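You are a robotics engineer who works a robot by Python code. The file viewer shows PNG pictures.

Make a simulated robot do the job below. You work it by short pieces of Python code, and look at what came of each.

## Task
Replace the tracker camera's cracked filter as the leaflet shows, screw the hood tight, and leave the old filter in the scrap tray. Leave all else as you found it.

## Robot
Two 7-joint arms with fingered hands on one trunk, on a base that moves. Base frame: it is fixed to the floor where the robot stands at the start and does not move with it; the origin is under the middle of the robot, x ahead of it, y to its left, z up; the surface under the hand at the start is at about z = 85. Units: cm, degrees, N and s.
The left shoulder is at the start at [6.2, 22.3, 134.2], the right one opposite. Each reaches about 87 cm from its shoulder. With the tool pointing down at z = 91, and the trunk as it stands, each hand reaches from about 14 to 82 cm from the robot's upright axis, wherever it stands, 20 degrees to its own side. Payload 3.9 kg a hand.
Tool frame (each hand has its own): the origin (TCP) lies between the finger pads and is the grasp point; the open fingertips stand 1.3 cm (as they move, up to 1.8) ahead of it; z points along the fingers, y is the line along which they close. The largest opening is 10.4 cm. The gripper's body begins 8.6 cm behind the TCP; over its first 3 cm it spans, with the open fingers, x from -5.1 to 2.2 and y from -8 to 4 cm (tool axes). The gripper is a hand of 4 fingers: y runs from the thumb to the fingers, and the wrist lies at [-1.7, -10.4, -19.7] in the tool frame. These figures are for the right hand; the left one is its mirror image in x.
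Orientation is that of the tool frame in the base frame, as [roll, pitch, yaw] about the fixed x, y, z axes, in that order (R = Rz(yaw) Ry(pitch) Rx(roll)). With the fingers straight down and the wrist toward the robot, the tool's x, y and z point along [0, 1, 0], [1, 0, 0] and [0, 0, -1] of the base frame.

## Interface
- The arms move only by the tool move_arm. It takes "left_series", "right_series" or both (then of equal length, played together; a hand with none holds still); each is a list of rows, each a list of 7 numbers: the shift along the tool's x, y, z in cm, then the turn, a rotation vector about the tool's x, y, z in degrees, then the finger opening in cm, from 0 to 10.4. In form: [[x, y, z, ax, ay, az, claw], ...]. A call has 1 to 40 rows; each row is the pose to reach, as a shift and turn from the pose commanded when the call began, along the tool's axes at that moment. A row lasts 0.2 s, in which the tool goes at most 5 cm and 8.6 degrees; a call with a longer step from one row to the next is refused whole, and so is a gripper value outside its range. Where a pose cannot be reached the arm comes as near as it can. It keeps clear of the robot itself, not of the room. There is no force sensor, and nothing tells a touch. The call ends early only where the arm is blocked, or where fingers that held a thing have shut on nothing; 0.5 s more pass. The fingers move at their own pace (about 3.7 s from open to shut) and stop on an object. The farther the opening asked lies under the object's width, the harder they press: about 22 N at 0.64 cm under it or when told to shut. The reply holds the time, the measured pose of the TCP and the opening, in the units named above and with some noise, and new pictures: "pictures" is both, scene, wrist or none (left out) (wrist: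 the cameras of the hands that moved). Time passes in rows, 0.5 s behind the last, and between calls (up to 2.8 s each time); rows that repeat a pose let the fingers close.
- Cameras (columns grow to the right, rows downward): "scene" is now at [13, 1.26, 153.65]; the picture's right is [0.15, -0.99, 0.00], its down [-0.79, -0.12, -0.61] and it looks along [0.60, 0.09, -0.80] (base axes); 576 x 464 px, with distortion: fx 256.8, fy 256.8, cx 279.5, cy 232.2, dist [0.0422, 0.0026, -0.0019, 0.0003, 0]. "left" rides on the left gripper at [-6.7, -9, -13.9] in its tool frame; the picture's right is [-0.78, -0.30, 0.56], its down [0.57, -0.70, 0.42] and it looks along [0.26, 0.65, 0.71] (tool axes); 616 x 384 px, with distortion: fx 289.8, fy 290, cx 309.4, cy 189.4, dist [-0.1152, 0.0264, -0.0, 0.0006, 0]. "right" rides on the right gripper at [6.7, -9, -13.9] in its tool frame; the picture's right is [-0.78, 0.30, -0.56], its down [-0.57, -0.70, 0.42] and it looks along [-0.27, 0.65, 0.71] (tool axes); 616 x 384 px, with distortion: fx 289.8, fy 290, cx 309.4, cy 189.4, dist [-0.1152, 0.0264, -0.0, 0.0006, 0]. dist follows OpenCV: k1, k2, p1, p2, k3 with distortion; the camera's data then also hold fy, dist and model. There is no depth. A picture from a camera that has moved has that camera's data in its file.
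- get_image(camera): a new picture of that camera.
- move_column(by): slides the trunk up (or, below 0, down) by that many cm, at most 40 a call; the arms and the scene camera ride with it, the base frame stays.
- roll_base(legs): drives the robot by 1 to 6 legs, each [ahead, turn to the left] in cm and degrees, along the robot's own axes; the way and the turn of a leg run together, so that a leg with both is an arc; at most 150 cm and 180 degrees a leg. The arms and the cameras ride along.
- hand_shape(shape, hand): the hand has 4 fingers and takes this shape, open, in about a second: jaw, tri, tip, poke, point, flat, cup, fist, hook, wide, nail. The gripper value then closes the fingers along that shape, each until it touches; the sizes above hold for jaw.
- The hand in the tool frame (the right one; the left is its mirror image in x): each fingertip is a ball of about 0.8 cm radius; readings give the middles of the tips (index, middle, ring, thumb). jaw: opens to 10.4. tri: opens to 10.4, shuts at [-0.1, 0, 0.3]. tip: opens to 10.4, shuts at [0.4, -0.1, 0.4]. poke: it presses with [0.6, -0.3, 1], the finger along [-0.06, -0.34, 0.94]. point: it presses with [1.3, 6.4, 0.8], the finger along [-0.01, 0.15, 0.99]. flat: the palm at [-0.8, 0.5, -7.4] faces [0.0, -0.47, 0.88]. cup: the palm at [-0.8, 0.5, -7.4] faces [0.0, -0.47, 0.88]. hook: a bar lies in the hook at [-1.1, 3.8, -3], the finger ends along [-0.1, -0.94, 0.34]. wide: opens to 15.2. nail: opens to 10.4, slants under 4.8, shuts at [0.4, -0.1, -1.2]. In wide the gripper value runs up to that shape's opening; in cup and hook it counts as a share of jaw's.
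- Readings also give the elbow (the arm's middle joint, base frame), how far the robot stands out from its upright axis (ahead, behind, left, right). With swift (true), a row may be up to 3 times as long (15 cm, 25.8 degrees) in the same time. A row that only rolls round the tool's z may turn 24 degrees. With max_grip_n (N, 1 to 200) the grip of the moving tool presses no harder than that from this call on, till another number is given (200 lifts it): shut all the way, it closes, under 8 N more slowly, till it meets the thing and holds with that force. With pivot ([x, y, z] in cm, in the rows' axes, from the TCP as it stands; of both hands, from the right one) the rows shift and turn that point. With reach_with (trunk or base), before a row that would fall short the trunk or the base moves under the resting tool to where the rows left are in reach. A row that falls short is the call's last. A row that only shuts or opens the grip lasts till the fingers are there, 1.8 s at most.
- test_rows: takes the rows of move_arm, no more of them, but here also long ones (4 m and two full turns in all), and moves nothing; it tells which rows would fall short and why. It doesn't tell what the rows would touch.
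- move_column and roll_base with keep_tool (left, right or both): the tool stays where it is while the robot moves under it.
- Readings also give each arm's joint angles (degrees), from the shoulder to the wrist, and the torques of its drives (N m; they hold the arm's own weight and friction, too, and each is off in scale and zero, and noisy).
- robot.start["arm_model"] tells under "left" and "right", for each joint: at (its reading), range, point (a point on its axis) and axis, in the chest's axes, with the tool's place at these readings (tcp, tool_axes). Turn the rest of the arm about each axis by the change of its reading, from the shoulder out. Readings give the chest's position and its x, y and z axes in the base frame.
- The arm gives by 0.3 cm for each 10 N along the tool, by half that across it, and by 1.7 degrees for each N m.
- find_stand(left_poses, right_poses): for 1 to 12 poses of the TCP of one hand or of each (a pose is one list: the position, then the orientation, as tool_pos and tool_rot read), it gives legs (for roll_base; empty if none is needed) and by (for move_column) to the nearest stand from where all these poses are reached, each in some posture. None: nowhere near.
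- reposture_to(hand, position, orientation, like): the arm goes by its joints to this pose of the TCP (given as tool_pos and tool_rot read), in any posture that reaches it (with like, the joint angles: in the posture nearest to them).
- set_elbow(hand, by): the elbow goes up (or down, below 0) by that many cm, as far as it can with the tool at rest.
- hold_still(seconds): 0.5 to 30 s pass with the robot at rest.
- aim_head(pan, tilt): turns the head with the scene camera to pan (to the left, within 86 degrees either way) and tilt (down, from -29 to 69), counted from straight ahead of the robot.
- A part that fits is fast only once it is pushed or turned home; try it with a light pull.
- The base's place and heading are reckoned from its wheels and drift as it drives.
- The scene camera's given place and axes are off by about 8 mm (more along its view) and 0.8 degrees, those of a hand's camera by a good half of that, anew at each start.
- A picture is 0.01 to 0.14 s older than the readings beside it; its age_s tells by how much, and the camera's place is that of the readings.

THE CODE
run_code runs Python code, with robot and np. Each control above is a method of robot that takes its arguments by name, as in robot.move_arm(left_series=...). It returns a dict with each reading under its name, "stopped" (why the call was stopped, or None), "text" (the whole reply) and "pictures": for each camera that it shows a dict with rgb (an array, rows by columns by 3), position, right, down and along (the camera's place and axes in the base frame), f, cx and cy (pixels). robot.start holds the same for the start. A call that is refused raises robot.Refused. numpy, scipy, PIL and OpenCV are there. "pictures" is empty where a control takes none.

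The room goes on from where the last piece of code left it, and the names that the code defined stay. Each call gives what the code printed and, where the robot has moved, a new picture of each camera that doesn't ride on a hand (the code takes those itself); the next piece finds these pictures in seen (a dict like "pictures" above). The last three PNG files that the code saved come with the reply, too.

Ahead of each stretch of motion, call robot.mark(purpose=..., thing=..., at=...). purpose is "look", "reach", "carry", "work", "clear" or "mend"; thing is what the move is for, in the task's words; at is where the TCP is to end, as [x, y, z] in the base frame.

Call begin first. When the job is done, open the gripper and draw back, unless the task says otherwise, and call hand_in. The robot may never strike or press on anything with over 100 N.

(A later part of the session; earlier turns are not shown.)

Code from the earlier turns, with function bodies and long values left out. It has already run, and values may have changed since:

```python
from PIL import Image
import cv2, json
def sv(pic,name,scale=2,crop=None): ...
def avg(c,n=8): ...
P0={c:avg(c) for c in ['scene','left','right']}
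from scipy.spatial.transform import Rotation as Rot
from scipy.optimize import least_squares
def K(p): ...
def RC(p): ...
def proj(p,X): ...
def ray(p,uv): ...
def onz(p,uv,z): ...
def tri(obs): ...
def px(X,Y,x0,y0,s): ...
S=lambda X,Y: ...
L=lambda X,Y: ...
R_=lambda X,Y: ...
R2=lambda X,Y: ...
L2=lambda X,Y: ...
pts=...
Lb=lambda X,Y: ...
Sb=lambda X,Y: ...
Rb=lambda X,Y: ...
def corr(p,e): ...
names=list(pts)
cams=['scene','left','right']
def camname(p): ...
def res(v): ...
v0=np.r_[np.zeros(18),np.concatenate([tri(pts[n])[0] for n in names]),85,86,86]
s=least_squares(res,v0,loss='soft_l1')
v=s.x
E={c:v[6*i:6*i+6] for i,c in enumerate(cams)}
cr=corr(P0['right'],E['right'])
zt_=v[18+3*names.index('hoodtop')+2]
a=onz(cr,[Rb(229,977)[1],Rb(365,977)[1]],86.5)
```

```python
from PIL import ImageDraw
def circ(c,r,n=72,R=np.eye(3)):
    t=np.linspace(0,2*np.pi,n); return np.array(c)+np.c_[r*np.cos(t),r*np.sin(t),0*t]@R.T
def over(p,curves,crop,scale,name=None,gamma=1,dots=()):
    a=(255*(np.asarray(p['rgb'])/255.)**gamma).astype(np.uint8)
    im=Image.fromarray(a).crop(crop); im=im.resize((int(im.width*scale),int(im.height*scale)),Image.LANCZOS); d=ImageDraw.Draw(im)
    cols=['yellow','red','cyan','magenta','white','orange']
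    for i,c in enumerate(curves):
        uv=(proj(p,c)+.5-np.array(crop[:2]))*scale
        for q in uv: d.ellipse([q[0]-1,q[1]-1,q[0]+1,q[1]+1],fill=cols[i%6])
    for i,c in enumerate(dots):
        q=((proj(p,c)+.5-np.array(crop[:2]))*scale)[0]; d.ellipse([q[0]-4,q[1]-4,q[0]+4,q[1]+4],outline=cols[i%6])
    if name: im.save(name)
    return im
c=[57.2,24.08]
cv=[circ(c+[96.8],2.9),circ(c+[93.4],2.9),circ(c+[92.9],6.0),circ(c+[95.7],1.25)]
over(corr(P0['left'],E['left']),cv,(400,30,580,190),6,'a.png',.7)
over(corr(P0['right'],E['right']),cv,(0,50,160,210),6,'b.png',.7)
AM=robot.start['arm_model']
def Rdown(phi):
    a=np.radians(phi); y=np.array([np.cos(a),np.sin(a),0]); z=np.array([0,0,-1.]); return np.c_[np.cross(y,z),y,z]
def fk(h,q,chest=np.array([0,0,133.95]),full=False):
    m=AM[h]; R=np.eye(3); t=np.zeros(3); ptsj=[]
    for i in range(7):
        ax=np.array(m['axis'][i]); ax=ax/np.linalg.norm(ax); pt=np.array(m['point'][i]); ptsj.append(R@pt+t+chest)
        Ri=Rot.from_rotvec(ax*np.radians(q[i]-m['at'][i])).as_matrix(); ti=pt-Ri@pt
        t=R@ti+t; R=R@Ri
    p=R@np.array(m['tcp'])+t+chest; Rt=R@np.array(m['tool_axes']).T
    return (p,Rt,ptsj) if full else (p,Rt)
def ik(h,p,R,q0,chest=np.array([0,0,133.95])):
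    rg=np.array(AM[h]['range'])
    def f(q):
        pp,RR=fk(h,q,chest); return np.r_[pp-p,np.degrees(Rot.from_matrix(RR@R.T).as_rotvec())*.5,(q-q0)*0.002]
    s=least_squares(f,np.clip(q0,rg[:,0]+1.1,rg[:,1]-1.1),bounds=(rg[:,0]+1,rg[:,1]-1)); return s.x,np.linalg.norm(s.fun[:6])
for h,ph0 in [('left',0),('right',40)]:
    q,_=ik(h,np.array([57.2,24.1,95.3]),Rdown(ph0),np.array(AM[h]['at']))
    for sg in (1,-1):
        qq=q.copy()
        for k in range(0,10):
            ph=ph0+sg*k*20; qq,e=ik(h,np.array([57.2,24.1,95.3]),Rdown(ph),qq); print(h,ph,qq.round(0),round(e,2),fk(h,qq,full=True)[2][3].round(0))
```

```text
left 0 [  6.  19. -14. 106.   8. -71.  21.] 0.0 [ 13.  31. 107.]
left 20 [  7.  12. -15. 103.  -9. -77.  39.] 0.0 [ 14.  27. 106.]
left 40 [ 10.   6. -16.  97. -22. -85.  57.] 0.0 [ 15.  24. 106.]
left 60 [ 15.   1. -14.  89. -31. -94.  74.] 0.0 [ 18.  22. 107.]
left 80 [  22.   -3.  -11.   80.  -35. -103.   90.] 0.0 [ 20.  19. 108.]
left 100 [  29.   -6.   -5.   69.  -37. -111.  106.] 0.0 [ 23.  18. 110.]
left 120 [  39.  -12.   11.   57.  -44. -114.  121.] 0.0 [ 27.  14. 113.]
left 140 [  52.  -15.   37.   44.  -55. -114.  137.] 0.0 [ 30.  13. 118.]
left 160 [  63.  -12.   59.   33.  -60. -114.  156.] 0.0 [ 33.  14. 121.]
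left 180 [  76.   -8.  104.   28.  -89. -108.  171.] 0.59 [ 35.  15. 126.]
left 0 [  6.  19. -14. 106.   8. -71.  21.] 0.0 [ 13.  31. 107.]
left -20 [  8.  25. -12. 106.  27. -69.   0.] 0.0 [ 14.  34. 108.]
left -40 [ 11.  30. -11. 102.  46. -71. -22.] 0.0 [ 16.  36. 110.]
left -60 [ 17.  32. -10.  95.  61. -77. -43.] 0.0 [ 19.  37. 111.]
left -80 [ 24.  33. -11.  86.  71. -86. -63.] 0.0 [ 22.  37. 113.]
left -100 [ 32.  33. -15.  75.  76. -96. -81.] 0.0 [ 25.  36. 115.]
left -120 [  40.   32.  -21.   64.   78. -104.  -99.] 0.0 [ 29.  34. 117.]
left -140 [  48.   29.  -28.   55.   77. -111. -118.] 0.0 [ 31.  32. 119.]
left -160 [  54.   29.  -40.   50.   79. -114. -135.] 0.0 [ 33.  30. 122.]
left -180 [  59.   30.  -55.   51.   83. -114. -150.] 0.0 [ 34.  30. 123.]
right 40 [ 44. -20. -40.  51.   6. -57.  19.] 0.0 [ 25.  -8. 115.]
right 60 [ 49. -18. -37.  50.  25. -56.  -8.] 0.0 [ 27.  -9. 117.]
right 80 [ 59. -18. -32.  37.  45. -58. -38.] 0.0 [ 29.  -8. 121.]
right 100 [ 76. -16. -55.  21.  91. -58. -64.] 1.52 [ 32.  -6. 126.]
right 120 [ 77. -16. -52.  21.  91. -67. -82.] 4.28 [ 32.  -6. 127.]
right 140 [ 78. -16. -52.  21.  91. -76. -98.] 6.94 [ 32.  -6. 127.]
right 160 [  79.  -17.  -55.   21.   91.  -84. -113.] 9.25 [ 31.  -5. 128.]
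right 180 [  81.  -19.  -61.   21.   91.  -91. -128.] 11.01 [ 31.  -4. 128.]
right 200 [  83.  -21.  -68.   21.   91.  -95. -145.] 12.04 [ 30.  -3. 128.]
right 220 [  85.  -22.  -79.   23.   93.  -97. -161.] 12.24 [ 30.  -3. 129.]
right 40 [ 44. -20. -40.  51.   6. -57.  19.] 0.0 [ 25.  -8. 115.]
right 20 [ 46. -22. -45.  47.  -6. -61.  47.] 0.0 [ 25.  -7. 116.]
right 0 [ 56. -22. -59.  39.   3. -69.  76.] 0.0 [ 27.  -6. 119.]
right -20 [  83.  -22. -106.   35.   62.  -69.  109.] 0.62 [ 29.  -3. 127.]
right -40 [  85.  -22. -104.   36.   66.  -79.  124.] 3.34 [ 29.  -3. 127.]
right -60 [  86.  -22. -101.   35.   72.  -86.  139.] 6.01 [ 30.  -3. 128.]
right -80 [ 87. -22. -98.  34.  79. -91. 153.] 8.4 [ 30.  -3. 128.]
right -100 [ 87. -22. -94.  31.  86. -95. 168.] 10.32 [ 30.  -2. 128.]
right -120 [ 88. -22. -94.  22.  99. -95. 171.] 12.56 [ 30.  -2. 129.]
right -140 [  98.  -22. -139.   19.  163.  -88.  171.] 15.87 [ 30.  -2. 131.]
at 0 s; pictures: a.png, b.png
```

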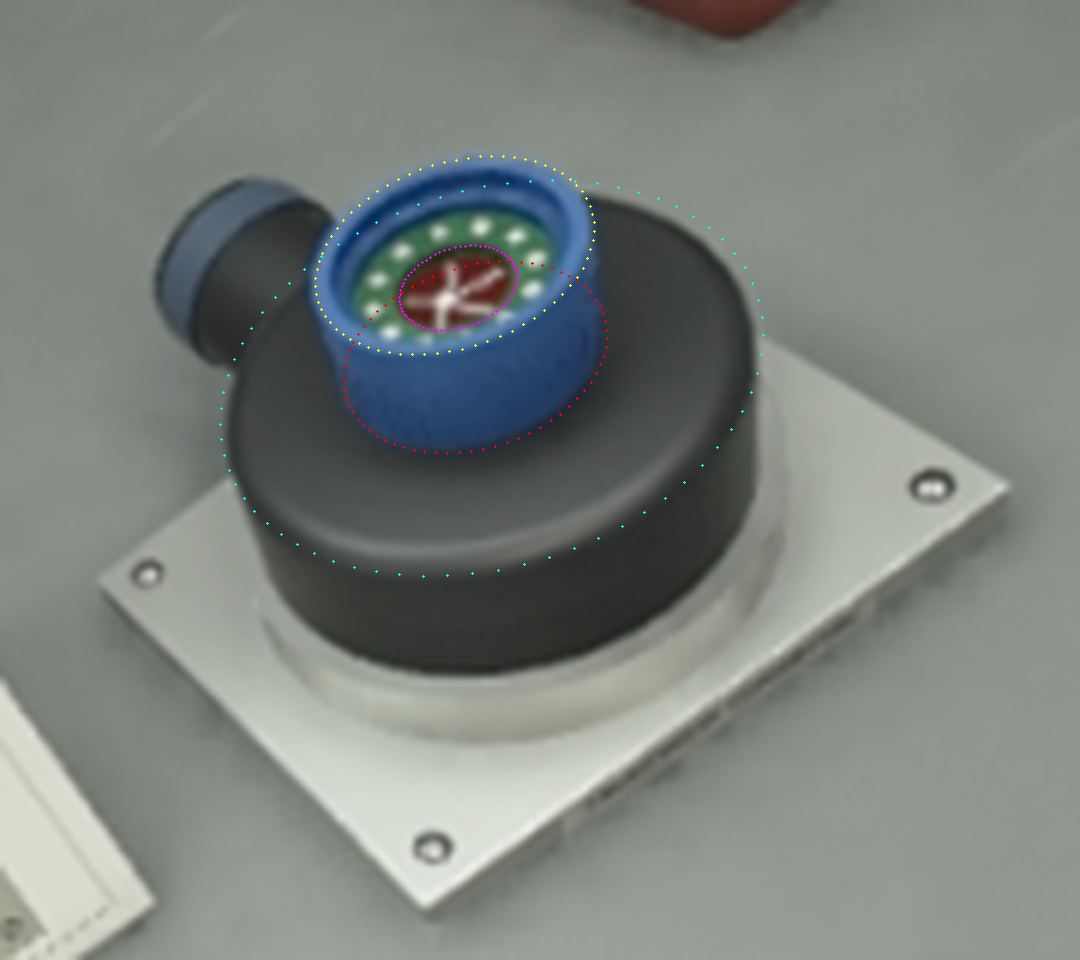

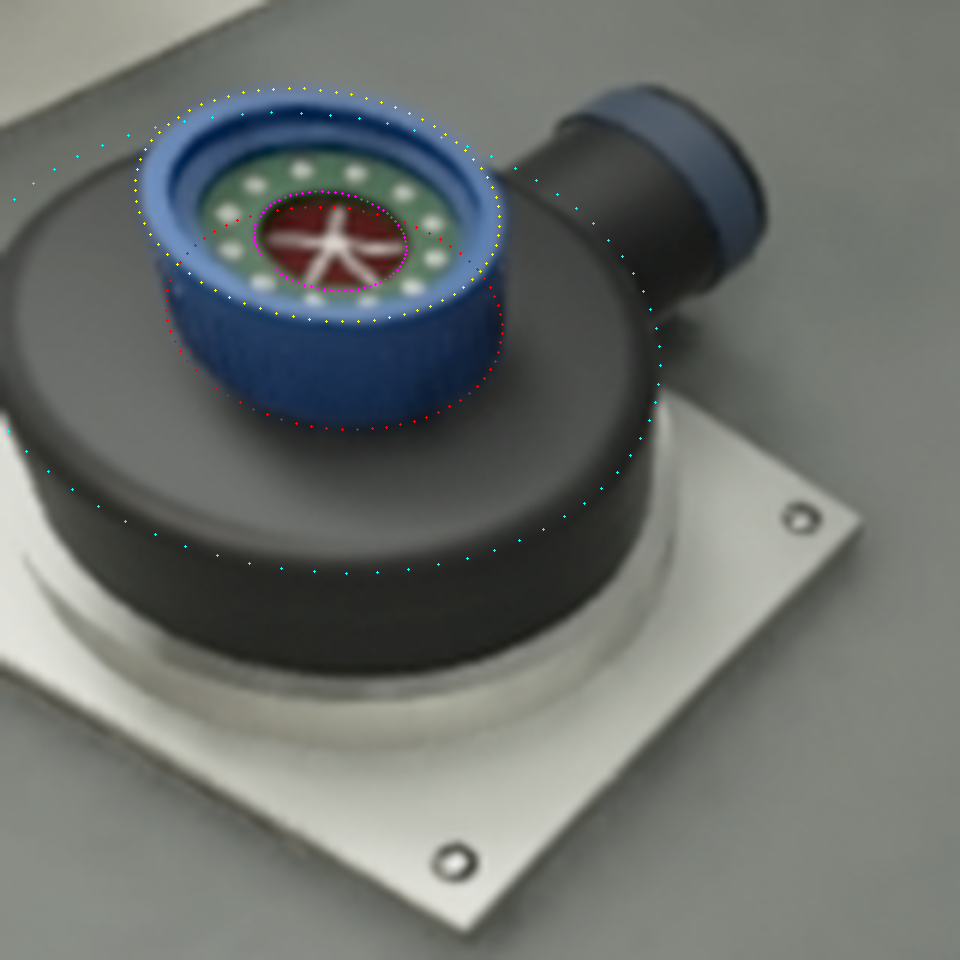

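```python
p,R,J=fk('right',AM['right']['at'],full=True)
print(np.array(J))
ax=np.array(AM['right']['axis'])
ln=lambda a,b,n=11: np.linspace(a,b,n)
cs=corr(P0['scene'],E['scene'])
over(cs,[ln(J[5]-10*ax[5],J[5]+10*ax[5],21),ln(J[6],J[6]+10*ax[6]),ln(J[4],J[4]+20*ax[4],21),ln(p,p+R[:,1]*6,7)],(250,100,500,464),4,'a.png',.8,dots=J[3:]+[P0['right']['position']])
p,R,J=fk('left',AM['left']['at'],full=True)
tips=np.array(robot.start['left_fingertips'])@R.T+p
over(cs,[],(0,130,160,290),6,'b.png',.8,dots=list(tips))
over(corr(P0['left'],E['left']),[circ(t,.8,R=RC(P0['left'])) for t in tips],(200,100,400,384),4,'c.png',.6)
```

```text
[[  6.99 -15.37 133.96]
 [  7.67 -22.29 134.07]
 [ 10.38 -21.57 125.86]
 [ 18.81 -17.95 107.57]
 [ 24.86 -11.56 114.66]
 [ 35.93  -6.2  135.25]
 [ 39.24  -6.2  130.85]]
at 0 s; pictures: a.png, b.png, c.png
```

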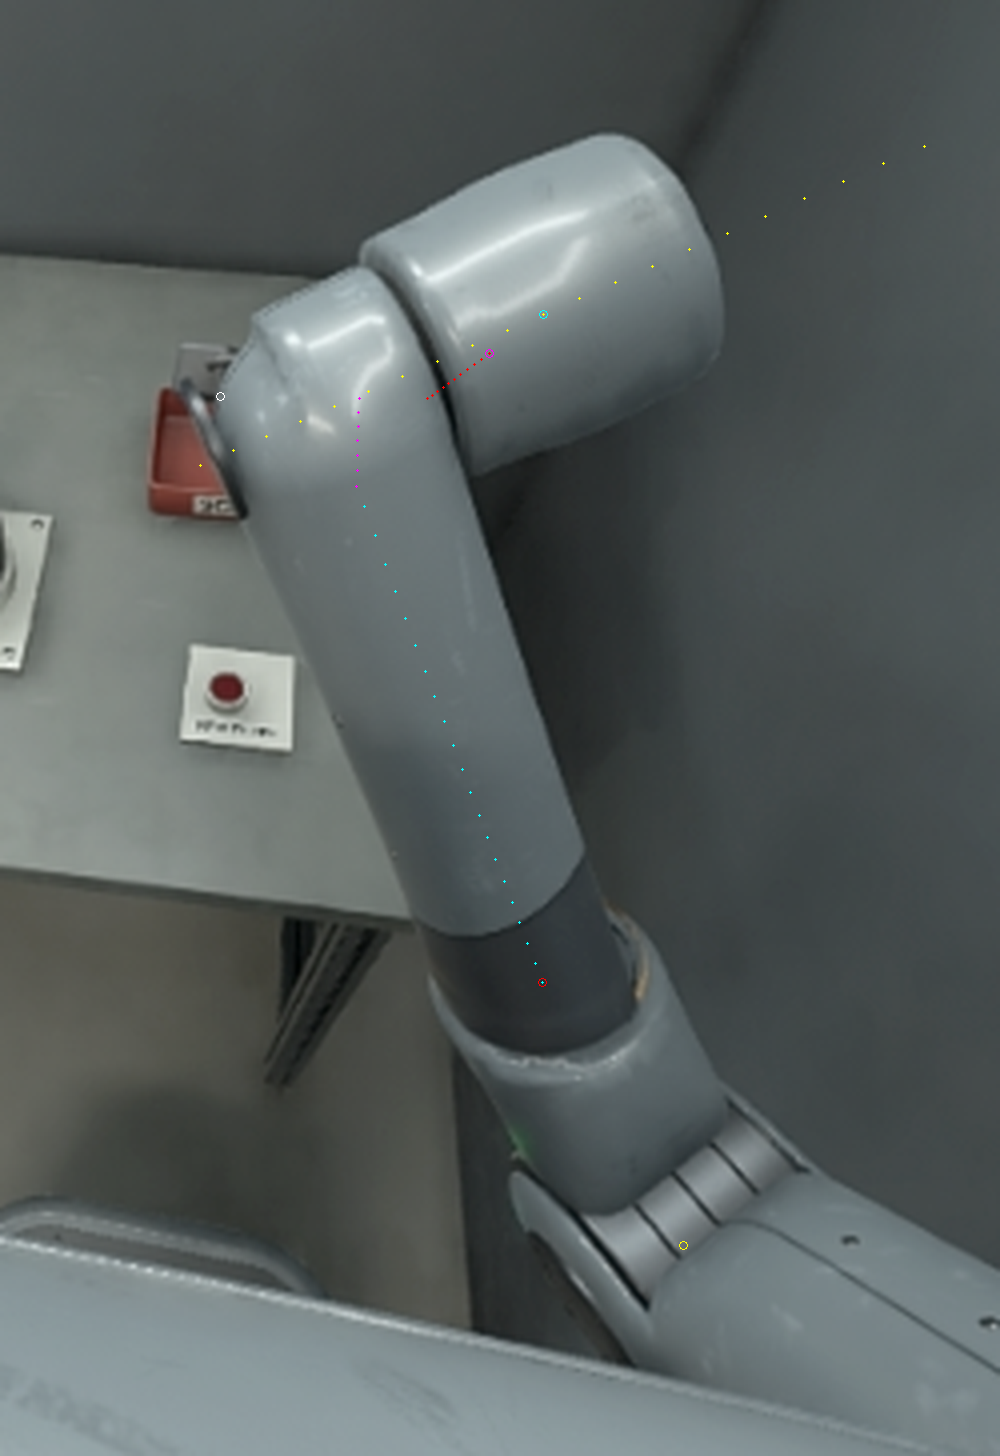

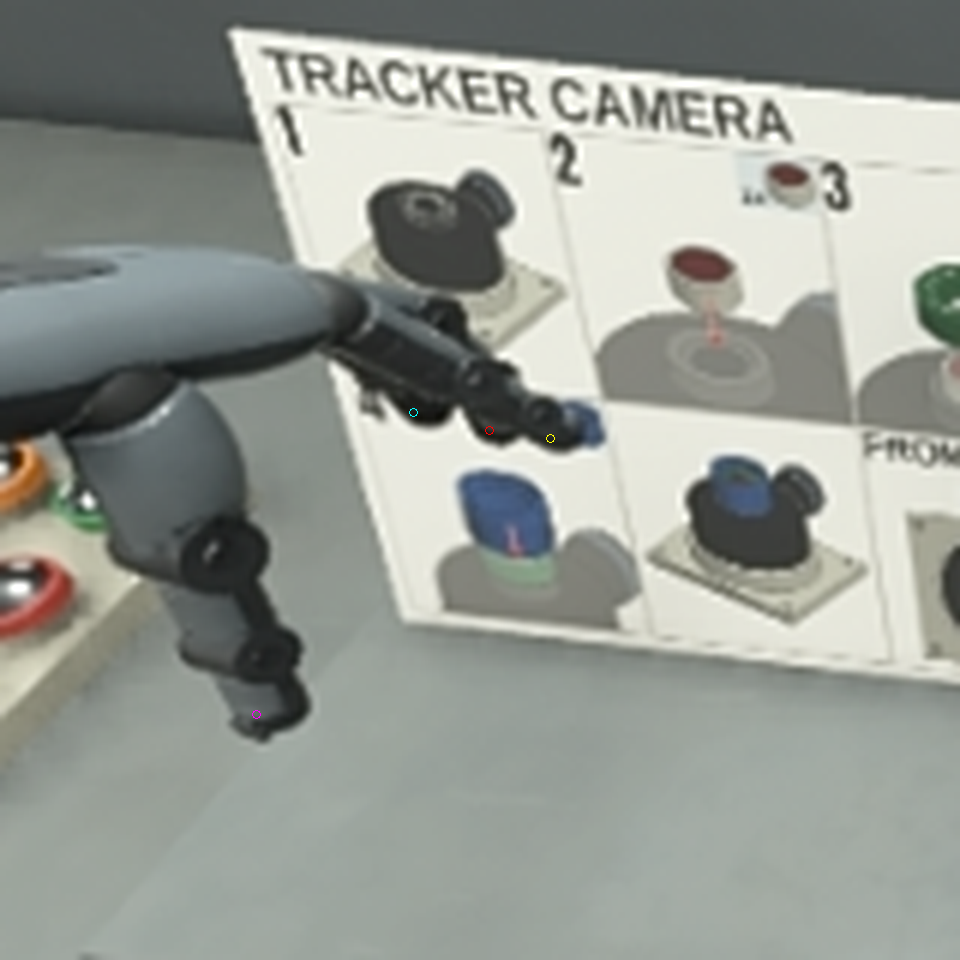

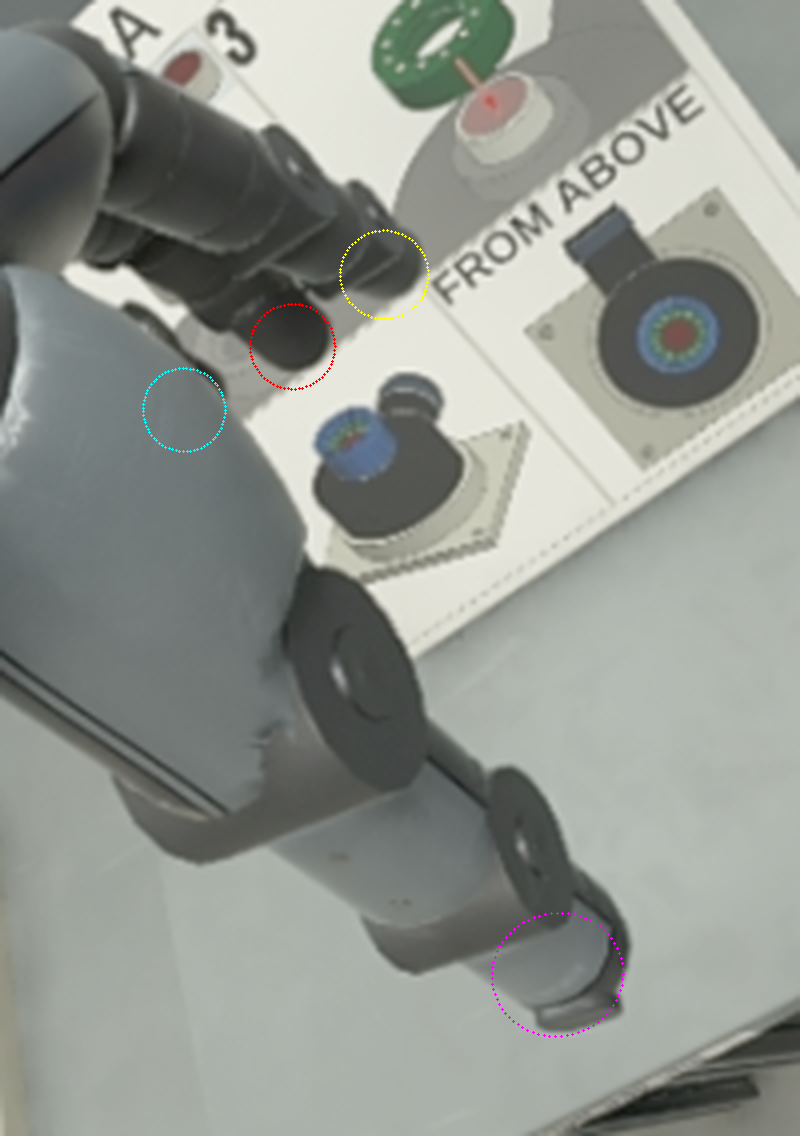

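```python
from scipy.spatial.transform import Slerp
CMD={'left':[np.array([38.0,47.2,115.28]),Rdown(0),10.4],'right':[np.array([46.38,-4.52,115.59]),Rdown(0),10.4]}
LOG=[]
def torow(h,p,R,g):
    p0,R0,_=CMD[h]; return [*map(float,R0.T@(np.asarray(p)-p0)),*map(float,np.degrees(Rot.from_matrix(R0.T@R).as_rotvec())),float(g)]
def phi_of(R): return np.degrees(np.arctan2(R[1,1],R[0,1]))
def meas(r,h): return np.array(r[h+'_tool_pos']),Rot.from_euler('xyz',r[h+'_tool_rot'],degrees=True).as_matrix()
def rep(r,hs):
    print('t',r['t'],'stopped',r['stopped'],'chest',r['chest position'])
    for h in hs:
        p,R=meas(r,h); print(' ',h,p,'err',p-CMD[h][0],'rot err',np.degrees(Rot.from_matrix(R@CMD[h][1].T).as_rotvec()),'w',r[h+'_gripper_width']); print('   tips',r[h+'_fingertips']); print('   q',r[h+'_joint angles'],'tq',r[h+'_joint torques'])
def play(paths,**kw):
    hs=list(paths); n=max(len(paths[h]) for h in hs)
    paths={h:list(paths[h])+[paths[h][-1]]*(n-len(paths[h])) for h in hs}
    assert n<=40,n
    r=robot.move_arm(**{h+'_series':[torow(h,*q) for q in paths[h]] for h in hs},**kw)
    for h in hs: CMD[h]=[np.array(paths[h][-1][0],float),paths[h][-1][1],paths[h][-1][2]]
    LOG.append((r,{h:list(CMD[h]) for h in CMD})); rep(r,hs)
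    if r['stopped']: print(r['text'])
    return r
def test(paths):
    r=robot.test_rows(**{h+'_series':[torow(h,*q) for q in paths[h]] for h in paths}); print(r['text']); return r
def ease(n,a=.25):
    t=np.linspace(0,1,1001); v=np.minimum(1,np.minimum(t,1-t)/a+.15); s=np.r_[0,np.cumsum((v[1:]+v[:-1])/2)]; s/=s[-1]
    return np.interp(np.arange(1,n+1)/n,t,s)
def path(h,wps,R=None,g=None,v=3.5,w=7.5,blend=3.,start=None,n=None,rspan=(0,1),gspan=(0,1)):
    p0,R0,g0=start or CMD[h]; R=R0 if R is None else R; g=g0 if g is None else g
    W=[np.array(p0,float)]+[np.array(x,float) for x in wps]; pl=[W[0]]
    for i in range(1,len(W)-1):
        d0=W[i]-W[i-1]; d1=W[i+1]-W[i]; l0=np.linalg.norm(d0); l1=np.linalg.norm(d1)
        a=W[i]-d0/l0*min(blend,l0/2); b=W[i]+d1/l1*min(blend,l1/2)
        for t in np.linspace(0,1,15): pl.append((1-t)**2*a+2*t*(1-t)*W[i]+t*t*b)
    pl.append(W[-1]); pl=np.array(pl); sl=np.r_[0,np.cumsum(np.linalg.norm(np.diff(pl,axis=0),axis=1)+1e-9)]
    rv=Rot.from_matrix(R0.T@R).as_rotvec(); ang=np.degrees(np.linalg.norm(rv))/(rspan[1]-rspan[0])
    n=n or max(1,int(np.ceil(max(sl[-1]/v,ang/w)*1.23)))
    out=[]; fr=lambda s,sp: float(np.clip((s-sp[0])/(sp[1]-sp[0]),0,1))
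    for s in ease(n):
        out.append((np.array([np.interp(s*sl[-1],sl,pl[:,k]) for k in range(3)]),R0@Rot.from_rotvec(rv*fr(s,rspan)).as_matrix(),g0+(g-g0)*fr(s,gspan)))
    return out
pa=path('left',[[57.2,24.1,101.5]],Rdown(-90),8.2)
print(len(pa)); test({'left':pa})
robot.mark(purpose='reach',thing='hood',at=[57.2,24.1,95.8])
r=robot.hand_shape(shape='tri',hand='left'); rep(r,['left'])
r=play({'left':pa})
P1={c:avg(c,6) for c in cams}
print(P1['left']['position'],P1['right']['position'],P1['scene']['position'])
over(corr(P1['left'],E['left']),cv,(0,0,616,384),2.5,'a.png',.7)
sv(P1['right'],'b.png',2)
sv(P1['scene'],'c.png',7,(30,125,200,255))
```

```text
15
every row is in reach
left fingertips at the last pose, as now bent (base frame): [[56.0, 18.2, 101.2], [58.3, 18.1, 101.1], [60.7, 18.1, 101.5], [57.2, 30.1, 101.4]]
t 0.9 stopped None chest [-0.0, -0.01, 133.95]
  left [ 37.96  47.29 115.31] err [-0.04  0.09  0.03] rot err [-0.  -0.1 -0.1] w 10.38
   tips [[-1.26, 5.89, 0.32], [1.06, 6.0, 0.44], [3.04, -0.8, -4.85], [0.01, -5.96, 0.16]]
   q [-21.5, 42.7, 41.3, 136.5, 60.8, -90.3, 4.8] tq [3.63, 9.6, 6.41, 4.46, -0.73, 0.86, 0.12]
t 4.4 stopped None chest [0.03, -0.02, 133.95]
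  left [ 57.35  24.3  101.64] err [0.15 0.2  0.14] rot err [ 0.2  0.1 -0.1] w 8.19
   tips [[-1.12, 4.83, 0.39], [1.13, 4.7, 0.36], [2.99, -0.68, -5.35], [-0.04, -4.7, 0.39]]
   q [30.9, 41.6, -15.9, 87.1, 82.9, -91.6, -65.0] tq [15.04, 7.65, 6.91, 6.07, -0.08, 0.45, 0.19]
[ 50.51  33.18 115.58] [ 37.39   2.23 129.51] [ 13.03   1.25 153.64]
at 4 s; pictures: scene, a.png, b.png, c.png
```

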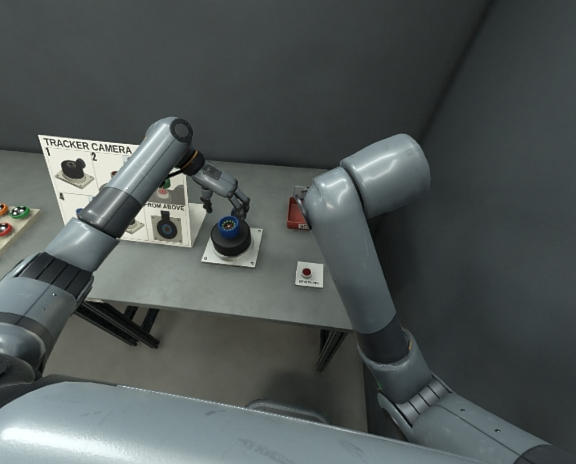

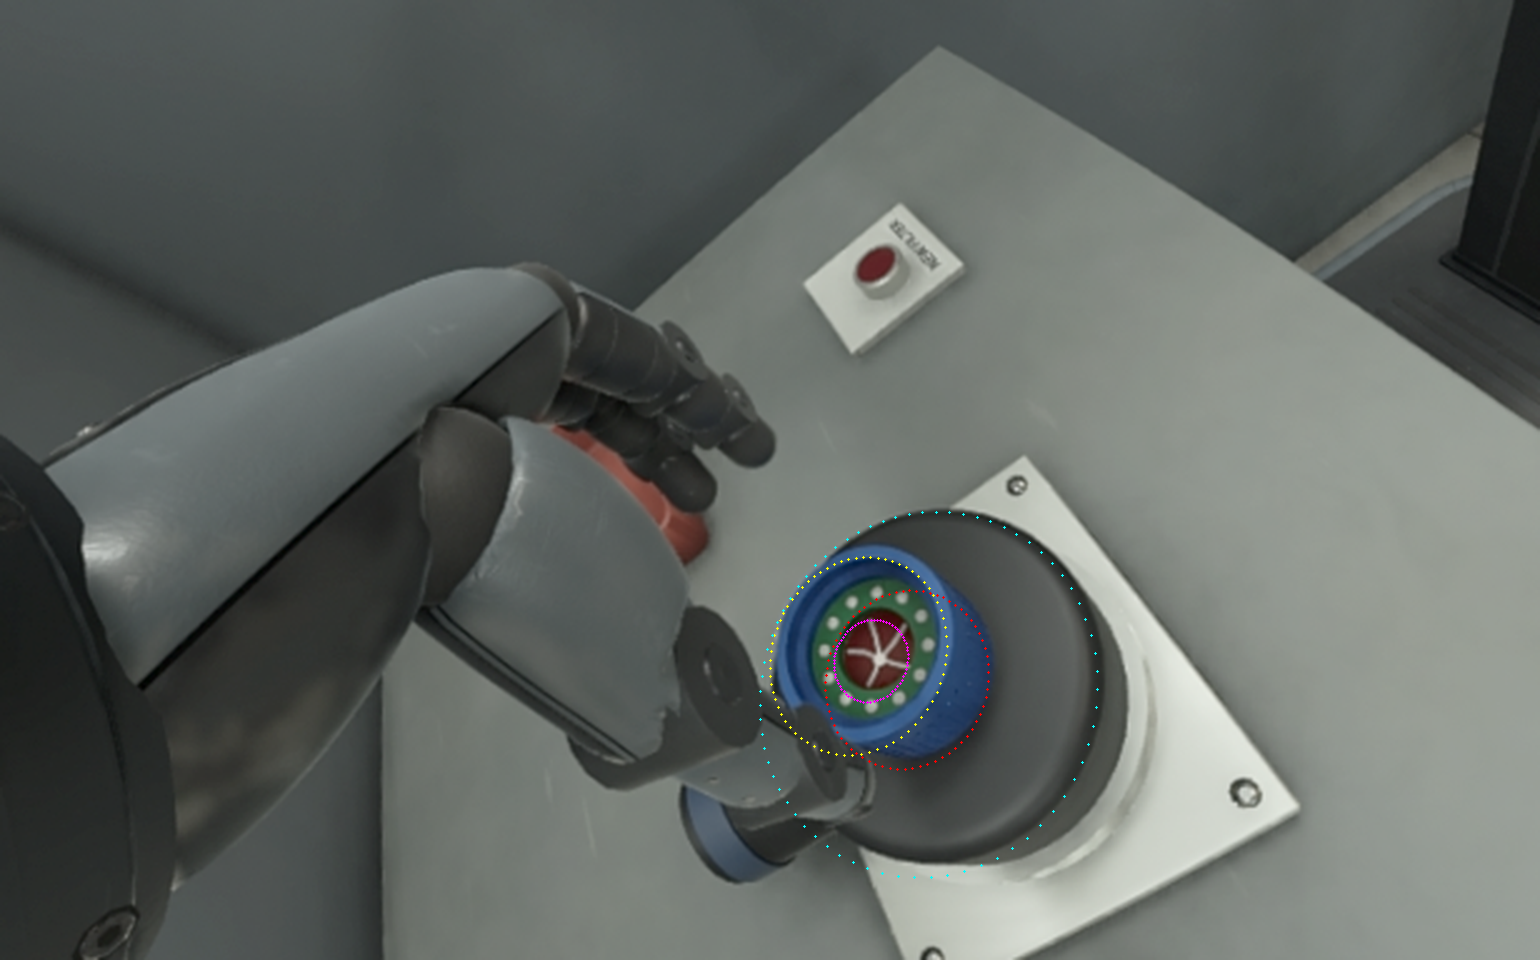

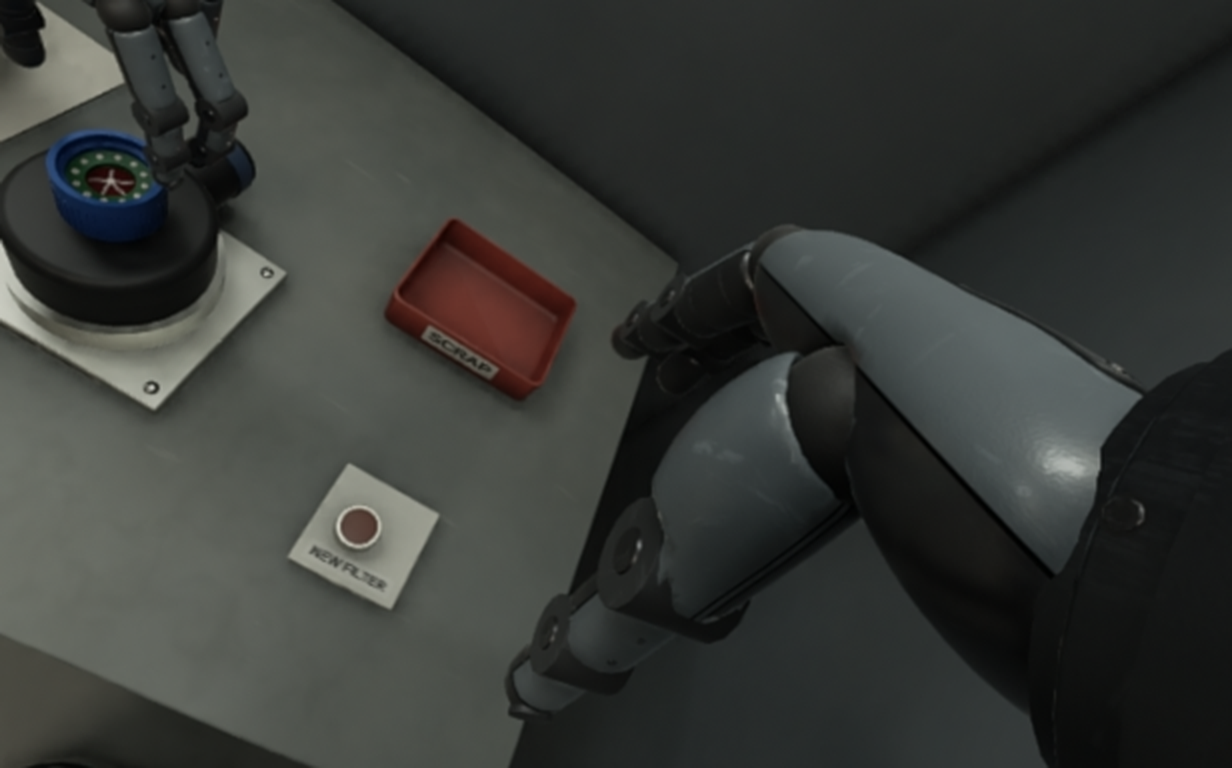

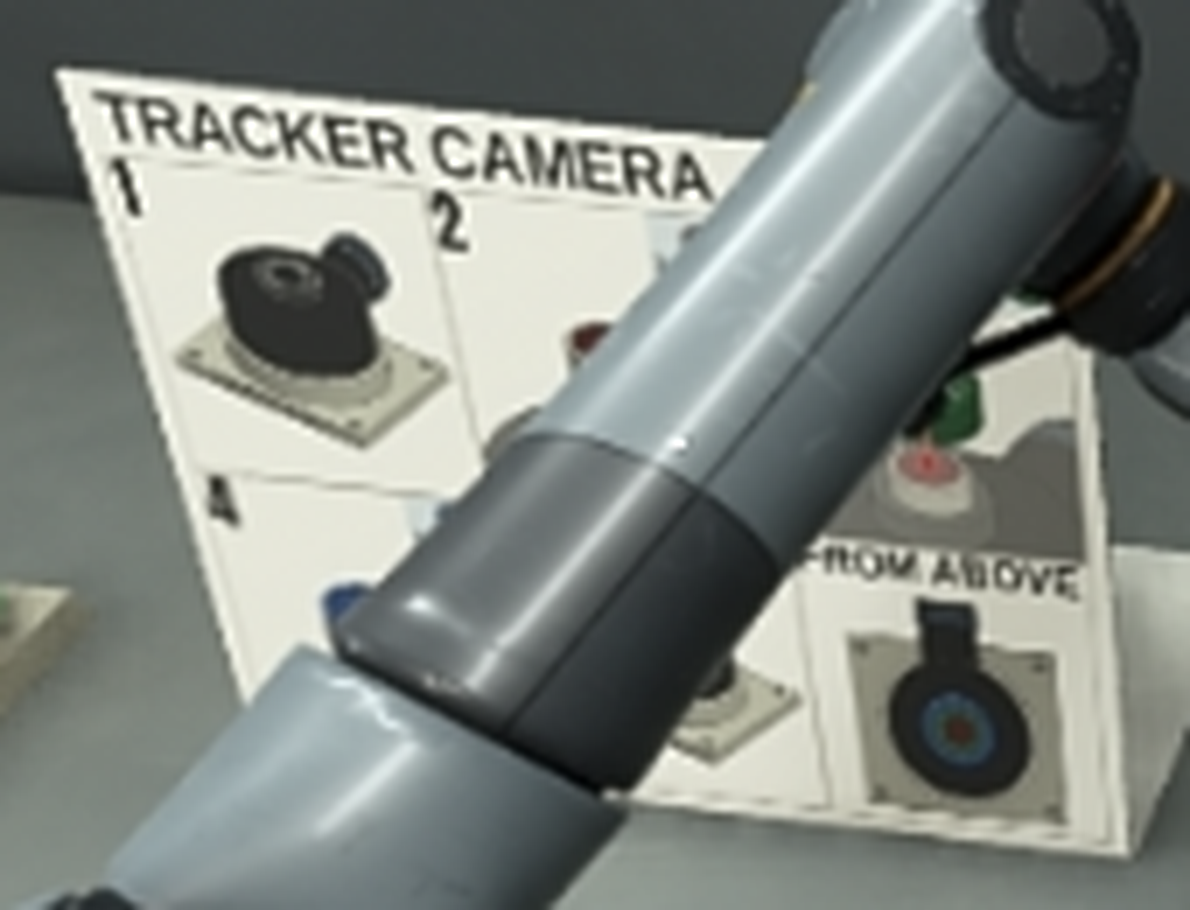

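```python
over(P1['left'],[],(290,170,530,384),6,'a.png',.8)
over(P1['left'],[],(310,10,400,150),10,'b.png',.9)
over(P1['right'],[],(0,0,140,130),8,'c.png',.7)
```

```text
at 4 s; pictures: a.png, b.png, c.png
```

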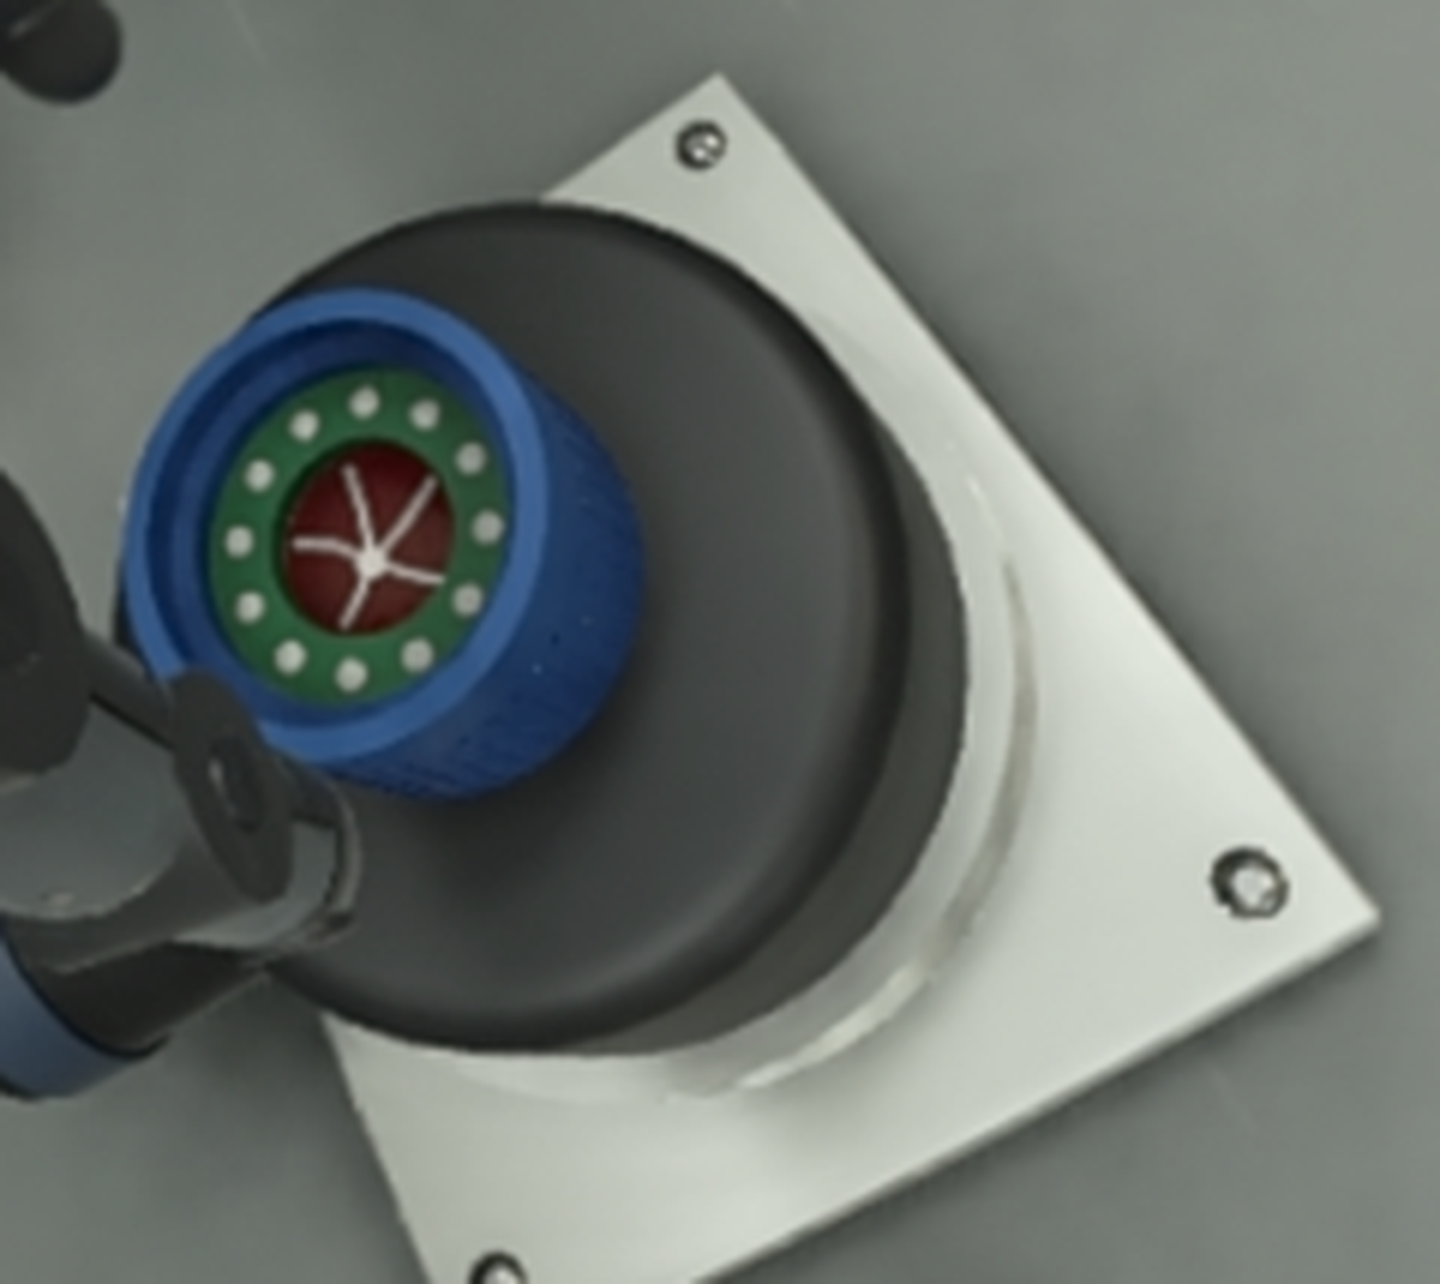

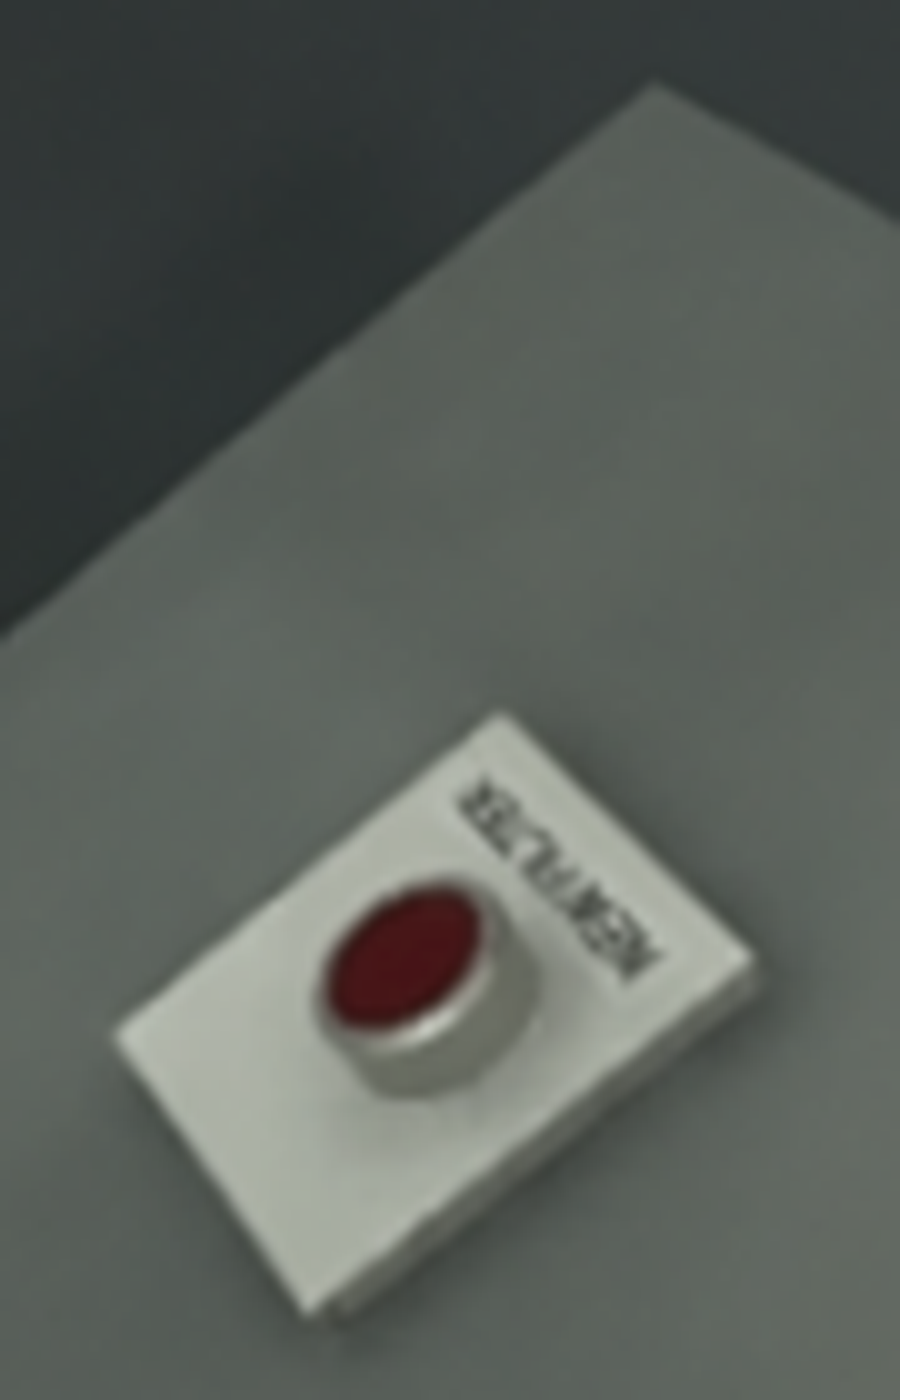

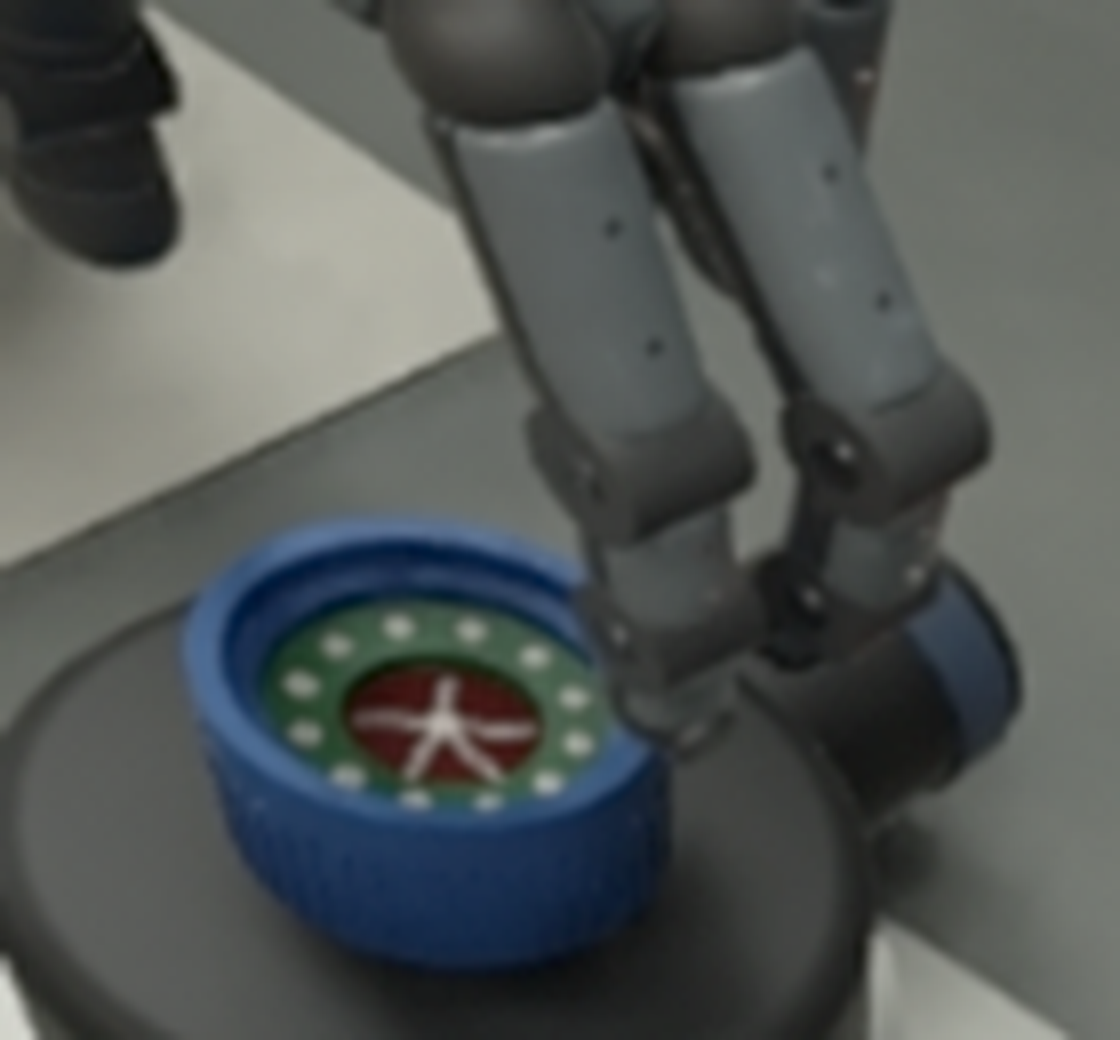

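```python
for D in (P0,P1):
    for c_ in cams: D[c_]['cam']=c_
_avg=avg
def avg(c,n=6):
    p=_avg(c,n); p['cam']=c; return p
La=lambda X,Y:(P1['left'],px(X,Y,290,170,6))
Lc=lambda X,Y:(P1['left'],px(X,Y,310,10,10))
pts['crack'].append(La(372,562)); pts['screw_nr'].append(La(701,145)); pts['screw_nl'].append(La(1249,882))
pts['corner_nr'].append(La(719,71)); pts['corner_nl'].append(La(1381,914))
pts['card1'].append(Lc(306,1320)); pts['card2'].append(Lc(111,1037)); pts['card3'].append(Lc(501,707)); pts['card4'].append(Lc(757,957)); pts['newf'].append(Lc(404,959))
for k in ['label1','label2','hoodtop']: pts.pop(k,None)
def centroid(p,uv,rad):
    g=np.asarray(p['rgb']).astype(float)[:,:,0]; uv=np.array(uv,float)
    for it in range(5):
        x0,y0=int(round(uv[0])),int(round(uv[1])); n=int(rad+2)
        yy,xx=np.mgrid[y0-n:y0+n+1,x0-n:x0+n+1]; w=g[yy,xx]; d=np.hypot(xx-uv[0],yy-uv[1]); m=np.clip(rad+.5-d,0,1)
        lo=np.percentile(w[m>0],20); w=np.clip(w-(lo+.3*(w[m>0].max()-lo)),0,None)*m
        uv=np.array([(w*xx).sum(),(w*yy).sum()])/w.sum()
    return uv
leds=[]
for q in [(364,403),(425,413),(470,458),(488,526),(468,600),(418,655),(351,675),(290,657),(250,606),(239,540),(259,473),(305,424)]:
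    p,uv=La(*q); leds.append((p,centroid(p,uv,3.5)))
for q in [(561,264),(602,273),(626,300),(621,337),(513,271),(469,292),(440,325),(436,359),(456,387)]:
    p,uv=L(*q); leds.append((p,centroid(p,uv,2)))
for q in [(351,198),(414,202),(470,224),(504,260),(508,300),(481,335),(307,329),(269,291),(264,248),(297,215)]:
    p,uv=R_(*q); leds.append((p,centroid(p,uv,2)))
def BA(verbose=True):
    global E,XP,LED,DV
    names=list(pts); views=[]
    for o in list(pts.values())+[leds]:
        for p,uv in o:
            if not any(p is w for w in views): views.append(p)
    vi=lambda p:[i for i,w in enumerate(views) if w is p][0]
    nv=len(views); o0=18+6*nv
    ob={i:([],[]) for i in range(nv)}; lo={i:[] for i in range(nv)}
    for j,n in enumerate(names):
        for p,uv in pts[n]: ob[vi(p)][0].append(j); ob[vi(p)][1].append(uv)
    for p,uv in leds: lo[vi(p)].append(uv)
    def res(v,show=False):
        Ec={c:v[6*i:6*i+6] for i,c in enumerate(cams)}; X=v[o0:o0+3*len(names)].reshape(-1,3); zt,zc,zs,zp,lx,ly,lz,lr=v[-8:]
        r=[]
        for i,p in enumerate(views):
            d=v[18+6*i:24+6*i]; C=corr(p,Ec[p['cam']]+d); r+=list(d/.03)
            if ob[i][0]:
                e=proj(C,X[ob[i][0]])-np.array(ob[i][1]); r+=list(e.ravel()/.25)
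                if show: print(p['cam'],'rms',np.sqrt((e**2).mean()).round(2),d)
            if lo[i]:
                Q=onz(C,lo[i],lz)[:,:2]-[lx,ly]; a=np.arctan2(Q[:,1],Q[:,0]); a0=np.angle(np.exp(12j*a).sum())/12; ak=a0+np.round((a-a0)/(np.pi/6))*np.pi/6
                e=proj(C,np.c_[lx+lr*np.cos(ak),ly+lr*np.sin(ak),lz+0*ak])-np.array(lo[i]); r+=list(e.ravel()/.25)
                if show: print('   led',np.sqrt((e**2).mean()).round(2),np.degrees(a0))
        r+=list(Ec['scene']/np.array([.5,.5,.8,.5,.5,.5]))
        for c in cams[1:]: r+=list(Ec[c]/np.array([.3,.3,.45,.3,.3,.3]))
        for j,n in enumerate(names):
            if n in['leafbase','leafcorner']: r.append((X[j,2]-zt-.2)/.15)
            if n.startswith('table'): r.append((X[j,2]-zt)/.03)
            if n.startswith('card'): r.append((X[j,2]-zc)/.01)
            if n.startswith('screw'): r.append((X[j,2]-zs)/.01)
            if n.startswith('corner'): r.append((X[j,2]-zp)/.01)
        r.append((zt-85)/1.)
        return np.array(r)
    v0=np.r_[np.concatenate([E[c] for c in cams]),np.zeros(6*nv),np.concatenate([tri([(corr(p,E[p['cam']]),uv) for p,uv in pts[n]])[0] for n in names]),85,85.6,86,86,57,24,95.7,1.7]
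    s=least_squares(res,v0,loss='soft_l1'); v=s.x; sd=np.sqrt(np.diag(np.linalg.inv(s.jac.T@s.jac)))
    E={c:v[6*i:6*i+6] for i,c in enumerate(cams)}; XP={n:v[o0+3*i:o0+3*i+3] for i,n in enumerate(names)}; LED=v[-4:]
    res(v,True); print(s.cost); print(v[:18].reshape(3,6)); print('zt zc zs zp led',v[-8:],'\nsd',sd[-8:])
    for n in names: print(n,XP[n])
BA()
cc=lambda p:corr(p,E[p['cam']])
c=list(LED[:2]); z=LED[2]
cv=[circ(c+[z+1.1],2.9),circ(c+[z-2.3],2.9),circ(c+[z-2.9],5.8),circ(c+[z-.05],1.25)]
over(cc(P1['left']),cv,(290,170,530,384),6,'a.png',.8)
over(cc(P0['right']),cv,(0,50,160,210),6,'b.png',.7)
```

```text
scene rms 0.13 [-0.001  0.    -0.     0.001 -0.001 -0.   ]
left rms 0.06 [ 0.002 -0.001 -0.001  0.    -0.     0.001]
   led 0.07 2.129406760614853
right rms 0.09 [ 0.001 -0.001 -0.001 -0.002 -0.     0.002]
   led 0.11 1.9291981958482418
left rms 0.14 [ 0.     0.003  0.001 -0.003 -0.    -0.   ]
   led 0.08 1.8682732646925466
15.841102973042878
[[-0.37   0.104 -0.222  0.235 -0.538 -0.093]
 [ 0.433  0.279  0.035 -0.52  -0.037  0.048]
 [ 0.087 -0.099 -0.427 -0.252 -0.013  0.213]]
zt zc zs zp led [85.634 85.835 86.502 86.279 56.777 24.206 95.926  1.72 ] 
sd [0.451 0.393 0.397 0.397 0.151 0.1   0.377 0.012]
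crack [56.912 24.394 95.468]
screw_nr [50.812 16.785 86.501]
screw_nl [50.318 31.214 86.502]
screw_fr [63.266 17.179 86.502]
corner_nr [49.745 15.587 86.279]
newf [49.972  0.173 87.369]
card1 [54.09   3.256 85.833]
card2 [54.361 -4.697 85.834]
card3 [46.441 -4.944 85.837]
card4 [46.134  2.989 85.835]
leafbase [72.84  37.52  85.817]
leafcorner [53.877 37.28  85.865]
leaftop [ 69.12   37.539 111.391]
leafdot [56.421 44.866 90.546]
leafarrow [ 62.514  44.943 100.978]
corner_fr [64.469 16.155 86.279]
corner_nl [49.137 32.271 86.278]
at 4 s; pictures: a.png, b.png
```

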